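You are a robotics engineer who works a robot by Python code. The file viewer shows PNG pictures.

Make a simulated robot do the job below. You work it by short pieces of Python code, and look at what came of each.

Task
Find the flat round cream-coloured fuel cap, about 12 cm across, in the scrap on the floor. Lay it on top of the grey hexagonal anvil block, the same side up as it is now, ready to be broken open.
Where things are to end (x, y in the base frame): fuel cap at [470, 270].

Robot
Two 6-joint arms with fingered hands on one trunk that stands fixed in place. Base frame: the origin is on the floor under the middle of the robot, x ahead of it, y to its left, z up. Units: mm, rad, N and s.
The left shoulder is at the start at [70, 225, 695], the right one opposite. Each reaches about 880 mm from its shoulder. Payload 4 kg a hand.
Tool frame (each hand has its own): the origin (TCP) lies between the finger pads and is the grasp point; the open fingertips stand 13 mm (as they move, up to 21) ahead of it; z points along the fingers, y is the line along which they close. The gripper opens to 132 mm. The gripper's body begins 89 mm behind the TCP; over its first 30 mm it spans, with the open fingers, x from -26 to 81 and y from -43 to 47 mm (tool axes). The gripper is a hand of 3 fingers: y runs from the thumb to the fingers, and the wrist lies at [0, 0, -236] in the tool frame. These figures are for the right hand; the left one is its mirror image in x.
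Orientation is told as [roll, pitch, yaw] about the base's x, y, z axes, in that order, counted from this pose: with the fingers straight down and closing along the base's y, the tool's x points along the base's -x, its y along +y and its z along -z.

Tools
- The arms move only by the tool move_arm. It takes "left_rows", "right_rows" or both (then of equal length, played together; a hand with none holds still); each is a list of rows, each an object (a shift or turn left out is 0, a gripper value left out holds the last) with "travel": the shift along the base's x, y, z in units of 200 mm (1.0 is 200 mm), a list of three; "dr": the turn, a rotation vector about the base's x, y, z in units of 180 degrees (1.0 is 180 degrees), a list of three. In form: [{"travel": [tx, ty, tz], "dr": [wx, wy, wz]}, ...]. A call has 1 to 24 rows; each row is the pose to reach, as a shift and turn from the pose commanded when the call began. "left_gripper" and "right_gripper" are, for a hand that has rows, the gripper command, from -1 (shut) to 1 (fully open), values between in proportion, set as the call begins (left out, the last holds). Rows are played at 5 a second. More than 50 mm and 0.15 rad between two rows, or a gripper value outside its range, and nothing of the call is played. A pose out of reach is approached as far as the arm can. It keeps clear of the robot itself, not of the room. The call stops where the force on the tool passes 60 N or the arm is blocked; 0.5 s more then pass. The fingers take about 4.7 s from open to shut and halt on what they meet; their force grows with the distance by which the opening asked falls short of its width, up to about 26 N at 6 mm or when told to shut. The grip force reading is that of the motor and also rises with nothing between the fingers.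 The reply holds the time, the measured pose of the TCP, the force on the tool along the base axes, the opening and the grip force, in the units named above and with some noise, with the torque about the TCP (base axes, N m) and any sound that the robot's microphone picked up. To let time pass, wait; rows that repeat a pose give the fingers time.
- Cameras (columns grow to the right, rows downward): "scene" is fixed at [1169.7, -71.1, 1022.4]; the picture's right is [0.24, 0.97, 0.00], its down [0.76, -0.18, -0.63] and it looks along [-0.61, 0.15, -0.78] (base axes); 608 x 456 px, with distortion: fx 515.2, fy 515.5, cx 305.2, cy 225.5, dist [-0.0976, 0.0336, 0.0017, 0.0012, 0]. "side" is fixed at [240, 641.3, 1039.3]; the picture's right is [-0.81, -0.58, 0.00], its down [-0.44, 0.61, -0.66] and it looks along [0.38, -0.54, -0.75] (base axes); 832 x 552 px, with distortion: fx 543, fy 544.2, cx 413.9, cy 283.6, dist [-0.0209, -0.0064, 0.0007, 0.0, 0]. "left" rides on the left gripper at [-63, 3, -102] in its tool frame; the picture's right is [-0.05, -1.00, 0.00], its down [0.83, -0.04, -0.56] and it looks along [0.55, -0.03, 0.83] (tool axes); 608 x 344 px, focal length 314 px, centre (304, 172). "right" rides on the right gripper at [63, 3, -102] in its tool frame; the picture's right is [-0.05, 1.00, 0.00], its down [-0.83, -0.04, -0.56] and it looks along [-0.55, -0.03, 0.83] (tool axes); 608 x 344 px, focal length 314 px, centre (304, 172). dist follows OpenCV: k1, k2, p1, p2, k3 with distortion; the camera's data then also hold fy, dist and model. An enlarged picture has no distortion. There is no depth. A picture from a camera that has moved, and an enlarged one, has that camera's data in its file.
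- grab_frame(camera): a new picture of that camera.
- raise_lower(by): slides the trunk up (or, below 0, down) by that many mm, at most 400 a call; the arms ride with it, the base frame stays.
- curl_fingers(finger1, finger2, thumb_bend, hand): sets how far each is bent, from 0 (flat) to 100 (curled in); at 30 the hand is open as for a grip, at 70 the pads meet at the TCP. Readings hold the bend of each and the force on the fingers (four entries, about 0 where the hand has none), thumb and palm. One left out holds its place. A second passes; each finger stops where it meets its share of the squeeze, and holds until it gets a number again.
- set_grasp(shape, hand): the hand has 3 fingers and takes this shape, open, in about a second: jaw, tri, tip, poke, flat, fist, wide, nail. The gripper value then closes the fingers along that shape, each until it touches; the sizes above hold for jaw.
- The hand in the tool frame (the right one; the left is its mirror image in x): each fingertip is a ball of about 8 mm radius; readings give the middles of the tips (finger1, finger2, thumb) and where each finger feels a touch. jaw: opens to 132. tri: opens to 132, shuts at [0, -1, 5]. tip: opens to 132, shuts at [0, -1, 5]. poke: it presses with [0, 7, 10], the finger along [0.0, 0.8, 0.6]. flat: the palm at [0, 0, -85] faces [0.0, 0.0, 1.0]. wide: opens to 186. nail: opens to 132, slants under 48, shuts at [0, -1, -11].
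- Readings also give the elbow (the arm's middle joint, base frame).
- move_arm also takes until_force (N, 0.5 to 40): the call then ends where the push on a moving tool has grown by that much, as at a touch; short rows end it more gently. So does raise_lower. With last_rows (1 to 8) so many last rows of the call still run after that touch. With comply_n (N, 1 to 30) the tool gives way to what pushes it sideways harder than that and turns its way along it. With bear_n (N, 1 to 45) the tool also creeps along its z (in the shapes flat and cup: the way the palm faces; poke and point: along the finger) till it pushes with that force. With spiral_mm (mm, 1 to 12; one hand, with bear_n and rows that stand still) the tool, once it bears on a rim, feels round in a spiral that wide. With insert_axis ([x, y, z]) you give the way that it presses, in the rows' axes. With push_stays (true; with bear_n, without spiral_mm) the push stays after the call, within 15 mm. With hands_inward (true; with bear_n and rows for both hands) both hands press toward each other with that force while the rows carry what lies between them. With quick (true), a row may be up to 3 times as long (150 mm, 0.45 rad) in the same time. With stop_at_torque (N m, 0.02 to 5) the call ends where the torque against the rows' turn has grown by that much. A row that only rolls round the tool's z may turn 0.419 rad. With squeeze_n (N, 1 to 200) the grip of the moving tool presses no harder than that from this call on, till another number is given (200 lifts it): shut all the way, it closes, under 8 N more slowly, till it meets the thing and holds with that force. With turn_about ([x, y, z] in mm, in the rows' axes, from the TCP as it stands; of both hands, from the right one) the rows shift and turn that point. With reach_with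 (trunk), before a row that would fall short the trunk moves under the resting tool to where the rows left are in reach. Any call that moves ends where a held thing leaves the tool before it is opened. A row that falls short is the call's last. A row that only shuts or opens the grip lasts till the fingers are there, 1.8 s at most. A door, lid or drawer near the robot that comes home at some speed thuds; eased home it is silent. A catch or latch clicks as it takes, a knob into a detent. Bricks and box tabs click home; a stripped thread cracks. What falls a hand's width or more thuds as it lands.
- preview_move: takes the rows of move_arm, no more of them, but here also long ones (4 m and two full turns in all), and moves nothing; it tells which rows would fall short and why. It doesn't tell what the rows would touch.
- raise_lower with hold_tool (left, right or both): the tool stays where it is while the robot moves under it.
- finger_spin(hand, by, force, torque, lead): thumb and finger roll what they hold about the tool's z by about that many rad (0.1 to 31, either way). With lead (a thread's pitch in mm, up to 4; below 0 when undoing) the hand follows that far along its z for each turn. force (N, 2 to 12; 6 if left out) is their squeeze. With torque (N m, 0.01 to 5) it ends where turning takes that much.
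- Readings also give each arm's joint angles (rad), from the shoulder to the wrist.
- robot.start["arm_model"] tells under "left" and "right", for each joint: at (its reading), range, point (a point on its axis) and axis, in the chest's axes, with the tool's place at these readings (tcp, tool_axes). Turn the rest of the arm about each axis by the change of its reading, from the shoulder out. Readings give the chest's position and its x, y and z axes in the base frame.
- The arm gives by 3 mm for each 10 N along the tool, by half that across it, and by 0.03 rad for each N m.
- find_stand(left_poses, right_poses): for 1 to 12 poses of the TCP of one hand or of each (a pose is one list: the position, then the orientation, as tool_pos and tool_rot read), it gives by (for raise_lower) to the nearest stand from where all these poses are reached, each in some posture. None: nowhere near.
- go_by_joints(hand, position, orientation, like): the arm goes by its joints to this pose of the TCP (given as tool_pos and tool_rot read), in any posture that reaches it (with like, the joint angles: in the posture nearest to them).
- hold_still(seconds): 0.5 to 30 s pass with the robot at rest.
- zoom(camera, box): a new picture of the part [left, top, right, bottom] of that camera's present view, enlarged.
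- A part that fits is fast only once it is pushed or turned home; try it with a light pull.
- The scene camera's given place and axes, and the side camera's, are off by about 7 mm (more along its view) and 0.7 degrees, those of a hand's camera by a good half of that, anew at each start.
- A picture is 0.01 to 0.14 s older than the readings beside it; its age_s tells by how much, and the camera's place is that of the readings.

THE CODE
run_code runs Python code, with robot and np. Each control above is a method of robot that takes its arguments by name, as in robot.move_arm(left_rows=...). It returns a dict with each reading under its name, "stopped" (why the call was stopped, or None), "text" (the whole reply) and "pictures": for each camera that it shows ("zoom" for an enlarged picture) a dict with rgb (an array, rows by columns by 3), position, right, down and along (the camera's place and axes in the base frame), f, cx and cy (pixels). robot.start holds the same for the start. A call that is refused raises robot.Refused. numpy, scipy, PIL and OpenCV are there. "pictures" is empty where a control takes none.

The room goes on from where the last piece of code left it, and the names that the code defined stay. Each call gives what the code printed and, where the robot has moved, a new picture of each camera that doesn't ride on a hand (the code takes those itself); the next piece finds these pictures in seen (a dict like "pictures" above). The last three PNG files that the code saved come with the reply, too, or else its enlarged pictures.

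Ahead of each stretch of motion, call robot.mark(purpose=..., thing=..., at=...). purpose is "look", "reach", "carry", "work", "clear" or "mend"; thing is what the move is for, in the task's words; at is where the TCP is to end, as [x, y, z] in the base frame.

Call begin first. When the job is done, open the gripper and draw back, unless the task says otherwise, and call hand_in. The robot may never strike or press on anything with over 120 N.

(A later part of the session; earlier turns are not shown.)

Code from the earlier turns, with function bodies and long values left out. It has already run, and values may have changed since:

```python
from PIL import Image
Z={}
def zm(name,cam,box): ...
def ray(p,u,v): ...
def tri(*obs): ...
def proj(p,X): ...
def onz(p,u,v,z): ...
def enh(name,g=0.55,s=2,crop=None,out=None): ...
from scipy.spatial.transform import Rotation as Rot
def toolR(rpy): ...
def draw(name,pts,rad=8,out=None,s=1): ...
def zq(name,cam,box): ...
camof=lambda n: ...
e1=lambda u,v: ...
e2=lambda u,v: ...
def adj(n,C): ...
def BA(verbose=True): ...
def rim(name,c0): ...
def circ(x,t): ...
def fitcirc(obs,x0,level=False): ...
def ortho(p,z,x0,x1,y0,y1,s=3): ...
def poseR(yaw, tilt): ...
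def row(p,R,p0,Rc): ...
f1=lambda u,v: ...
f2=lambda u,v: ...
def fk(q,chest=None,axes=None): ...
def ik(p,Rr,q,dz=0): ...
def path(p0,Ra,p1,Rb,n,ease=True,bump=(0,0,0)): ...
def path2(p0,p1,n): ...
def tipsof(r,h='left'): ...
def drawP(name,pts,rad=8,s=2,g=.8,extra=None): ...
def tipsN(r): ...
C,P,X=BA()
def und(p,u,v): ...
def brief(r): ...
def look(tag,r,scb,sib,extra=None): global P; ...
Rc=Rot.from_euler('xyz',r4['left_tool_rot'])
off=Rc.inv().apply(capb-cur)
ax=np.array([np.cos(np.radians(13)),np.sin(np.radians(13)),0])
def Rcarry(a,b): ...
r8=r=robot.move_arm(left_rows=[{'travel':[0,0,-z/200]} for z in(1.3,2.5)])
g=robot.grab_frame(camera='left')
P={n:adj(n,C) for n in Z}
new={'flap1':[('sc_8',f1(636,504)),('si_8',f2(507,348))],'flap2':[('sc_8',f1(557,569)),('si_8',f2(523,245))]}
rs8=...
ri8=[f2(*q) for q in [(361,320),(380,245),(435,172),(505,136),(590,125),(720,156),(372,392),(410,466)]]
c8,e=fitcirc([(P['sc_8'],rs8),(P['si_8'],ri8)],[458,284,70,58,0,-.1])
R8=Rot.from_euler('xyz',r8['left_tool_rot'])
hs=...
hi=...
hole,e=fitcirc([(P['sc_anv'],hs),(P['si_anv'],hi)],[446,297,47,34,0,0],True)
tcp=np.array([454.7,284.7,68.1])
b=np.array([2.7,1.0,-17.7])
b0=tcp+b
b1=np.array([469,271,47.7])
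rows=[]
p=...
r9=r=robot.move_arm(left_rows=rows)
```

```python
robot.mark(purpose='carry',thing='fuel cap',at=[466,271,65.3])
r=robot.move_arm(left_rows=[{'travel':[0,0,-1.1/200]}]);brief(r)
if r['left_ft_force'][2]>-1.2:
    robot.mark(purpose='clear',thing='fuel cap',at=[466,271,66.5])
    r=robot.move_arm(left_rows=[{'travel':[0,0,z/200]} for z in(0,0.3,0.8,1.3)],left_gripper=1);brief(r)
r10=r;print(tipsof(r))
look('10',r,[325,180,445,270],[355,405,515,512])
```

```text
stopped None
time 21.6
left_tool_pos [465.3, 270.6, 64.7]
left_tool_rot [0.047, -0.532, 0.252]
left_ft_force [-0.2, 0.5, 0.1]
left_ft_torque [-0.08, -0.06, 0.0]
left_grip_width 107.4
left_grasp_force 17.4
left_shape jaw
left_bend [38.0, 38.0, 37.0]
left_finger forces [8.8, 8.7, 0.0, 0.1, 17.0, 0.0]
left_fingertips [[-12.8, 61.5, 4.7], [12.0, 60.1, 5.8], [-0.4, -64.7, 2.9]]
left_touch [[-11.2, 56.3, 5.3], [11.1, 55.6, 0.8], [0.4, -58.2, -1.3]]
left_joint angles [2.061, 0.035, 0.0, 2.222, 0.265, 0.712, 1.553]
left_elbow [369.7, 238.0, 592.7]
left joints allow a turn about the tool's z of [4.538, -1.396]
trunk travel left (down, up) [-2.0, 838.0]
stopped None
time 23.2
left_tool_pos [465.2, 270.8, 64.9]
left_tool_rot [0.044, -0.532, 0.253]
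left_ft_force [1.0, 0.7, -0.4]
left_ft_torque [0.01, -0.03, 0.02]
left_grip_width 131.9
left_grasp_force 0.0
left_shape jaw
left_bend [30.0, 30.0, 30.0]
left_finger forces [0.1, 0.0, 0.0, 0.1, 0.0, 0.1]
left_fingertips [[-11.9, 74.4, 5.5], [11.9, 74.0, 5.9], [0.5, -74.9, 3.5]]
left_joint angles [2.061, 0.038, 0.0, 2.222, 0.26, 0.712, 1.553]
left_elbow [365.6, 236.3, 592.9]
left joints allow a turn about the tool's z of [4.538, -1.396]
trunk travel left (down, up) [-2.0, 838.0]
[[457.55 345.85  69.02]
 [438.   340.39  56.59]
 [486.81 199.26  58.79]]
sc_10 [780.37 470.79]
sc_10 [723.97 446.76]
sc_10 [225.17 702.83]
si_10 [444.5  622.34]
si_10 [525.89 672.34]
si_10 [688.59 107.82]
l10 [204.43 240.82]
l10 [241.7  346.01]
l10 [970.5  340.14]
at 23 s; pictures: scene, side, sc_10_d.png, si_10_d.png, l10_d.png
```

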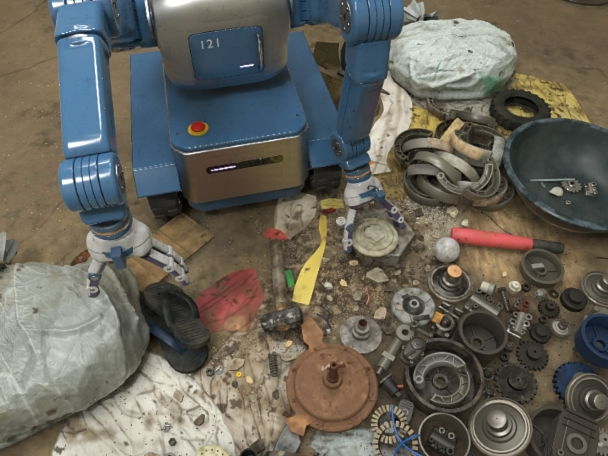

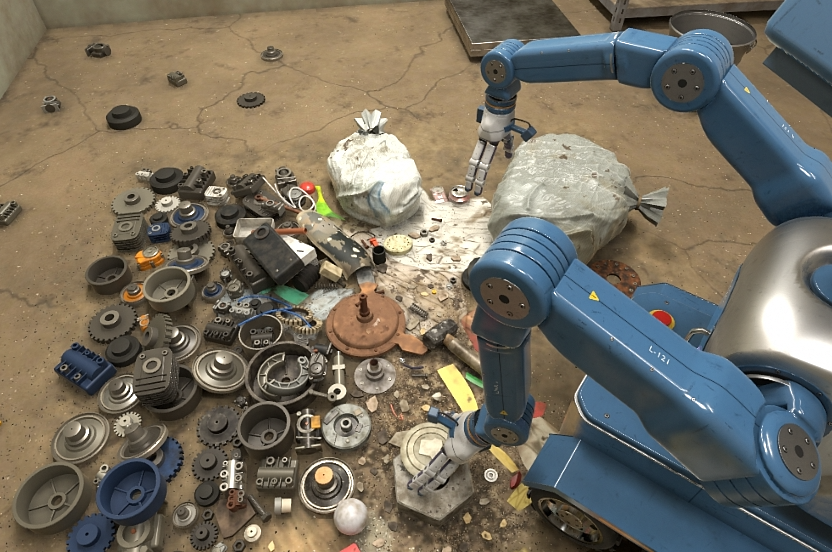

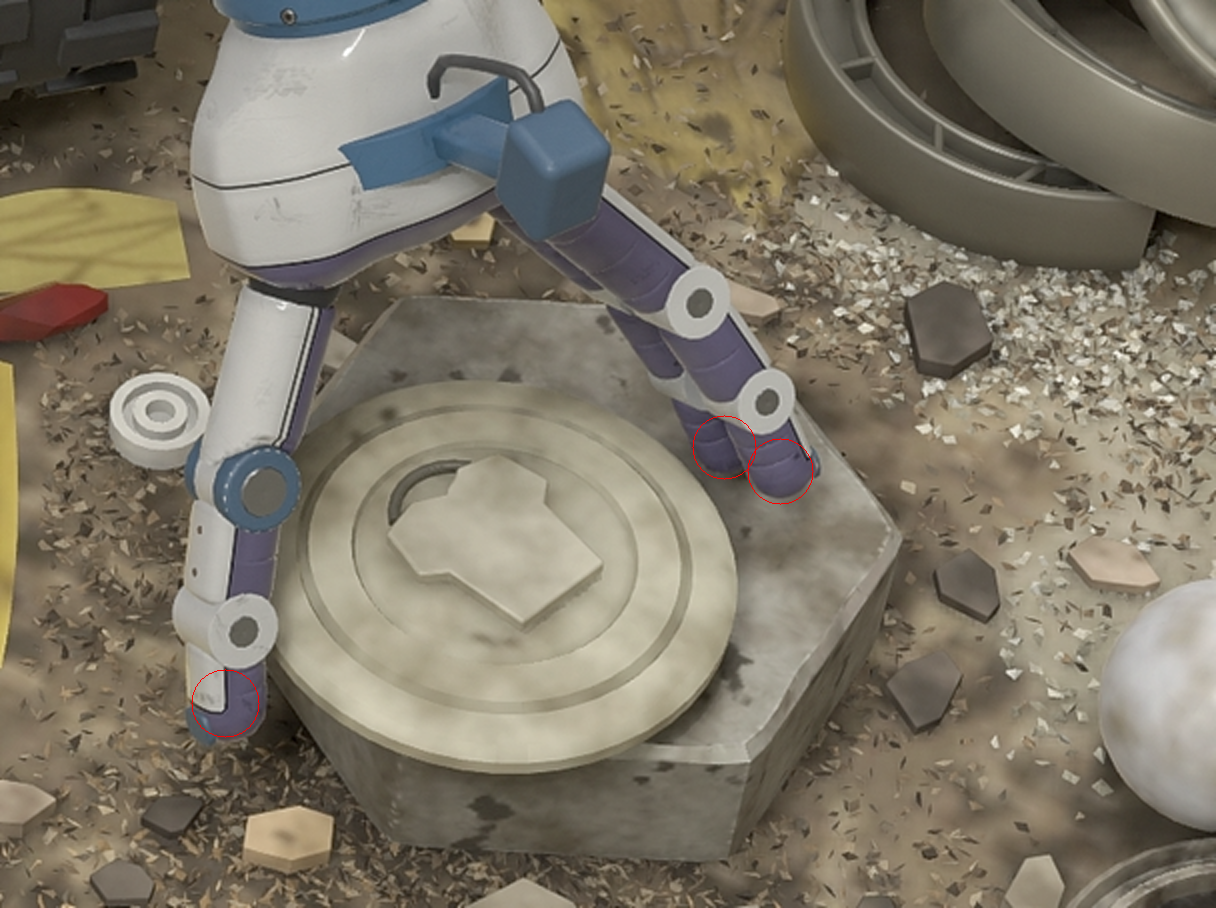

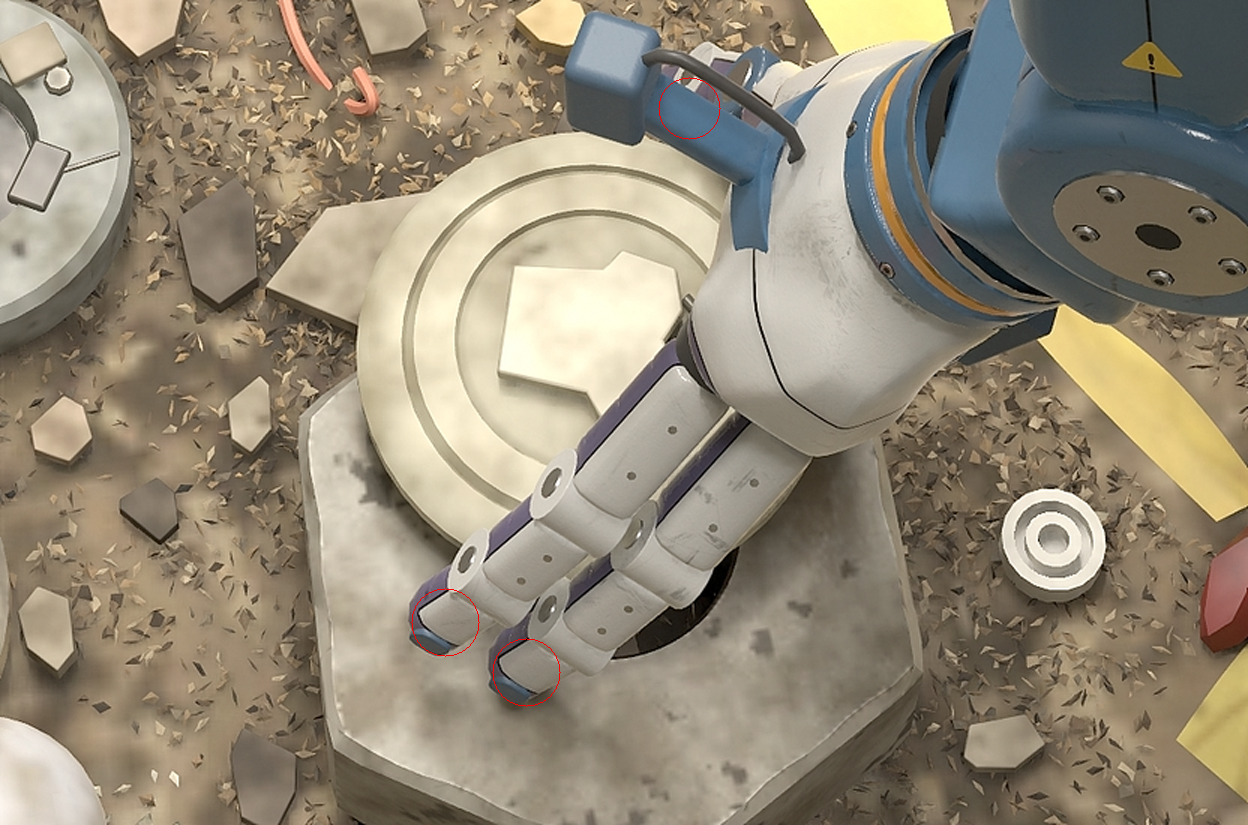

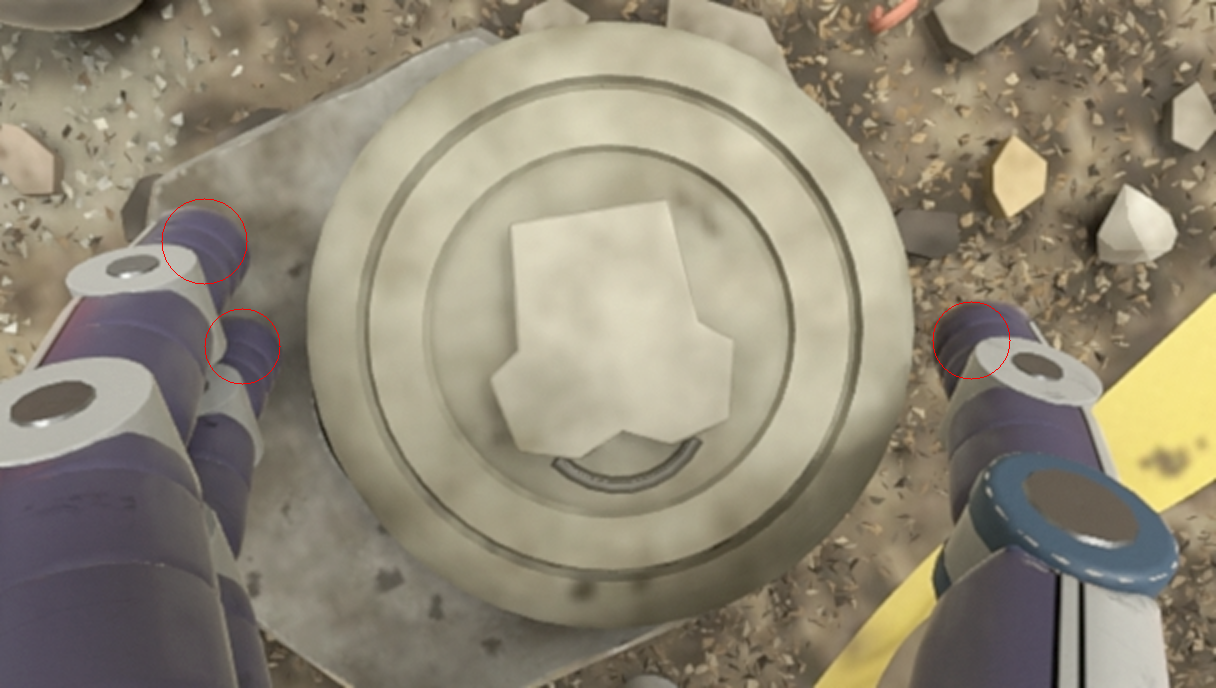

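```python
rows=[{'travel':[0,0,z/200]} for z in(8,26,55,88,116,132,138)]
pv=robot.preview_move(left_rows=rows)['text'];print(pv)
if pv.startswith('every row'):
    robot.mark(purpose='clear',thing='fuel cap',at=[465,271,203])
    r=robot.move_arm(left_rows=rows);brief(r)
zq('sc_11','scene',[325,190,445,280]);zq('si_11','side',[355,415,515,522]);zq('sc_n2','scene',[395,265,565,392]);zq('sc_b2','scene',[400,325,500,400])
P={n:adj(n,C) for n in Z}
ring=circ(np.array([470,270,68,58,0,0]),np.linspace(0,2*np.pi,60))
drawP('sc_11',[],extra=ring);drawP('si_11',[],s=1.5,extra=ring)
Image.fromarray(np.vstack([np.hstack([Z['sc_n']['rgb'],Z['sc_n2']['rgb']]),np.hstack([Z['sc_b']['rgb'],Z['sc_b2']['rgb']])])).save('cmp.png')
```

```text
every row is in reach
left fingertips at the last pose, as now bent (base frame): [[458.0, 345.0, 208.0], [439.0, 339.0, 195.0], [488.0, 199.0, 197.0]]
stopped None
time 25.2
left_tool_pos [465.8, 272.6, 203.3]
left_tool_rot [0.044, -0.532, 0.253]
left_ft_force [-0.3, -0.4, 0.5]
left_ft_torque [-0.04, -0.01, 0.01]
left_grip_width 131.8
left_grasp_force 0.0
left_shape jaw
left_bend [30.0, 30.0, 30.0]
left_finger forces [0.1, 0.0, 0.1, 0.0, 0.0, 0.0]
left_fingertips [[-11.9, 74.4, 5.5], [12.3, 73.8, 5.1], [0.5, -74.9, 3.5]]
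left_joint angles [2.571, 0.058, 0.0, 2.428, 0.478, 0.438, 1.3]
left_elbow [267.1, 243.6, 722.1]
left joints allow a turn about the tool's z of [4.189, -1.745]
trunk travel left (down, up) [-2.0, 838.0]
at 25 s; pictures: scene, side, sc_11_d.png, si_11_d.png, cmp.png
```

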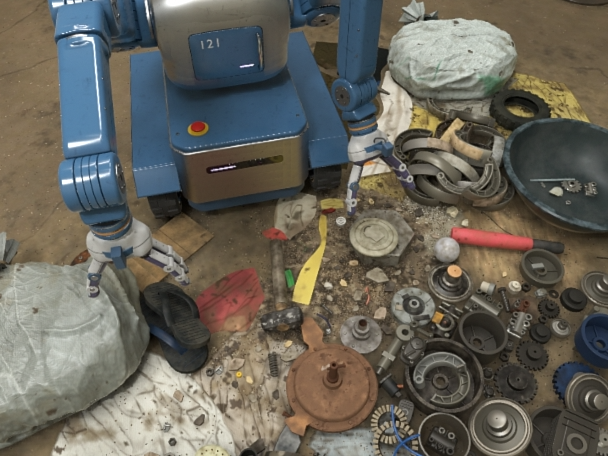

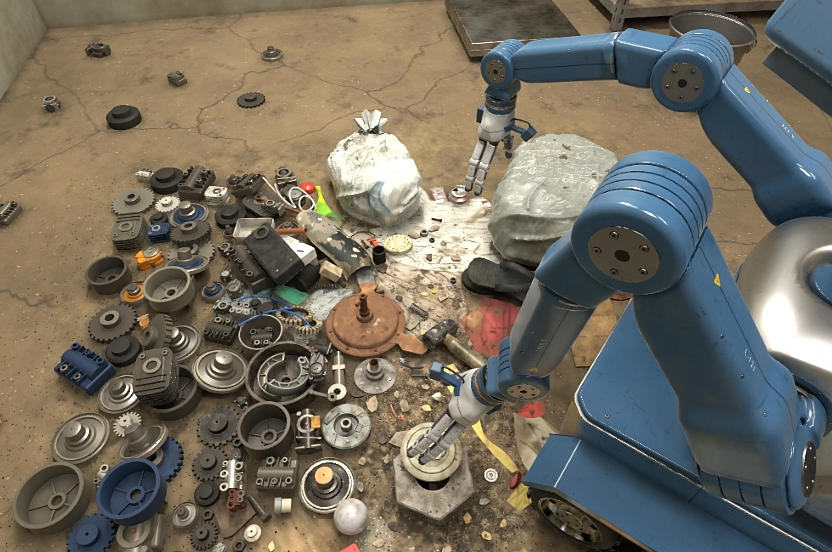

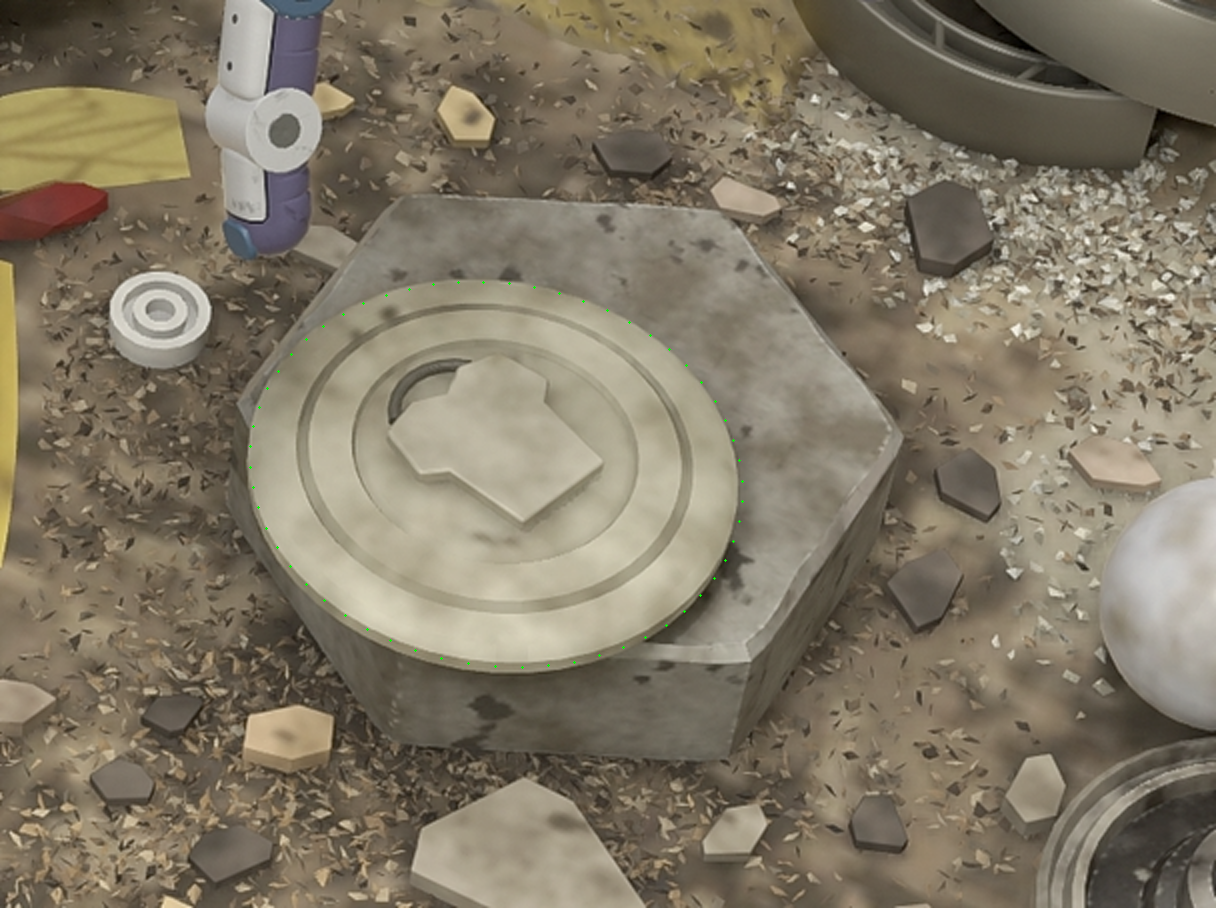

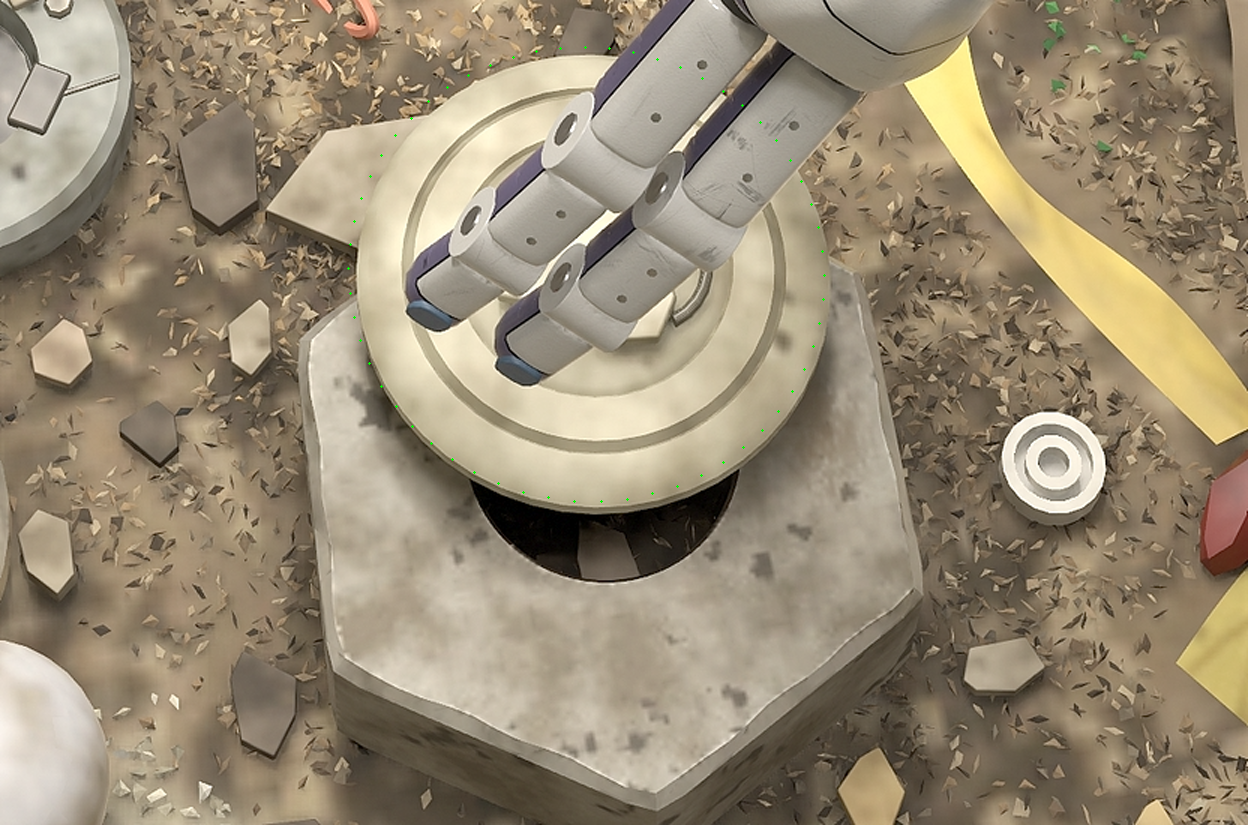

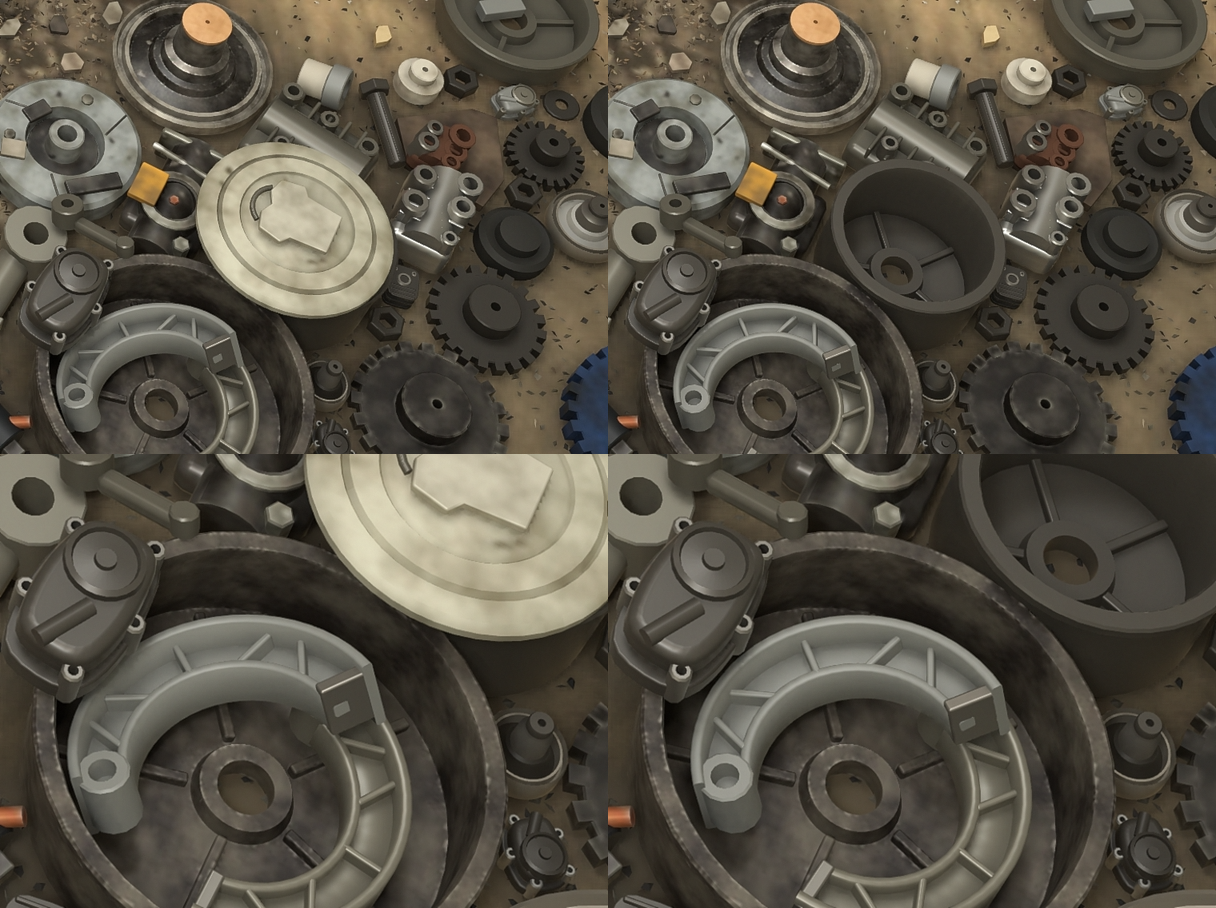

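```python
zq('si_b2','side',[222,332,352,420])
enh('sc_b2',g=.7,s=2); enh('si_b2',g=.7,s=1.5)
```

```text
at 25 s; pictures: sc_b2_e.png, si_b2_e.png
```

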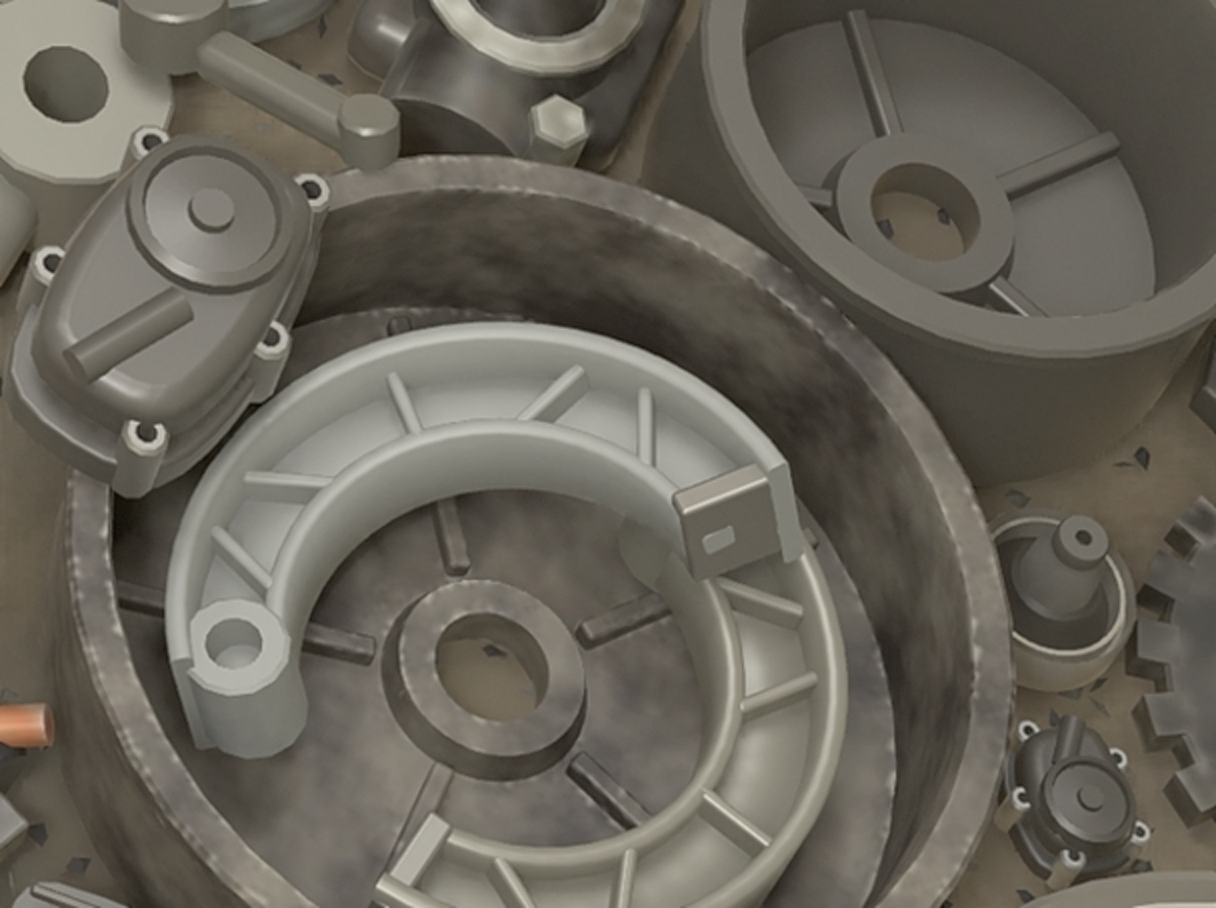

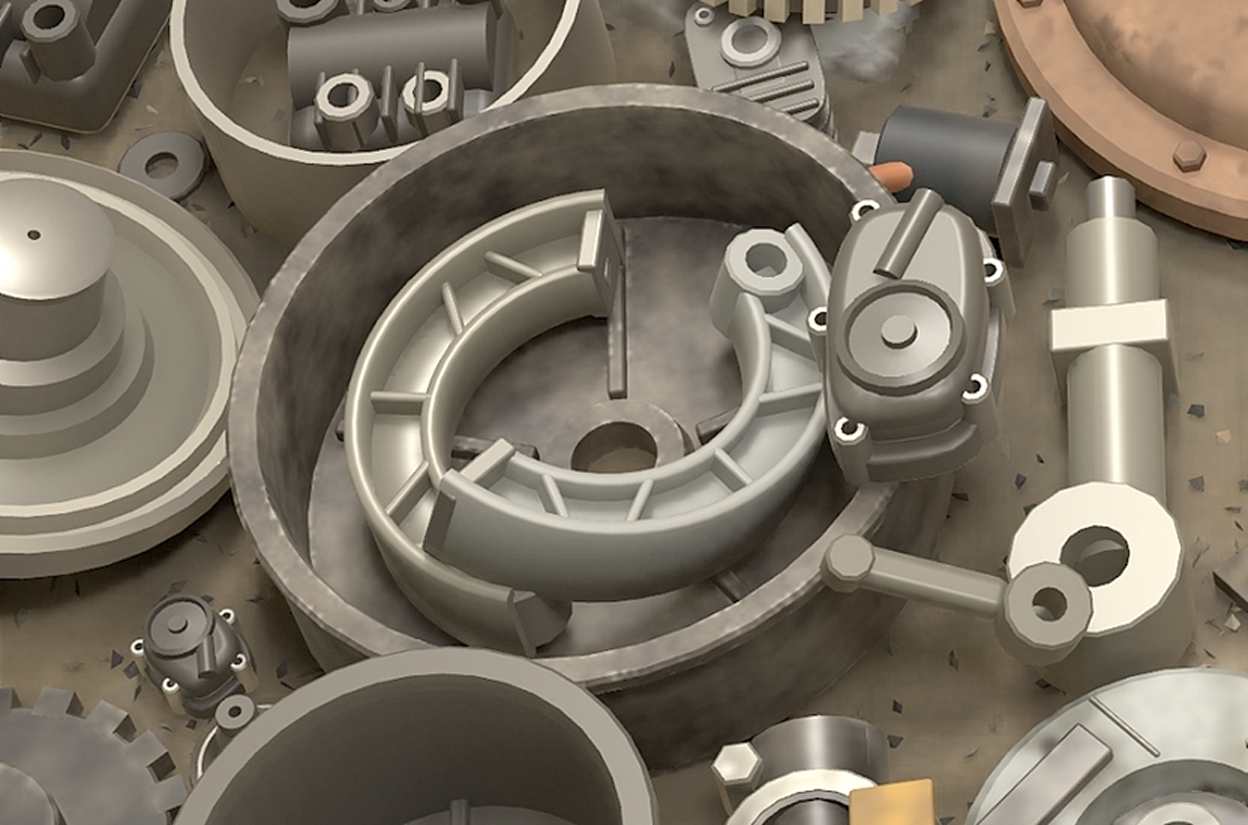

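```python
P={n:adj(n,C) for n in Z}
A0=[((638,467),(541,434)),((735,423),(485,486)),((602,376),(597,514)),((536,364),(661,517)),((353,386),(776,476)),((205,632),(783,234))]
A1=[((677,503),(507,445)),((778,467),(445,480)),((646,391),(565,513)),((579,370),(632,518)),((393,375),(750,480)),((234,644),(765,261))]
a=np.array([tri((P['sc_b'],*f1(*u)),(P['si_b'],*f2(*v)))[0] for u,v in A0]);b=np.array([tri((P['sc_b2'],*f1(*u)),(P['si_b2'],*f2(*v)))[0] for u,v in A1])
Rr,e=Rot.align_vectors(b-b.mean(0),a-a.mean(0));print(np.linalg.norm(b-a,axis=1),np.degrees(Rr.magnitude()),e)
```

```text
[8.91 9.58 7.36 7.09 7.7  7.95] 12.623853051359976 2.1530426511799208
at 25 s; pictures: none, as the robot has not moved
```

Request:
hand_in()

```text
Handed in.
```

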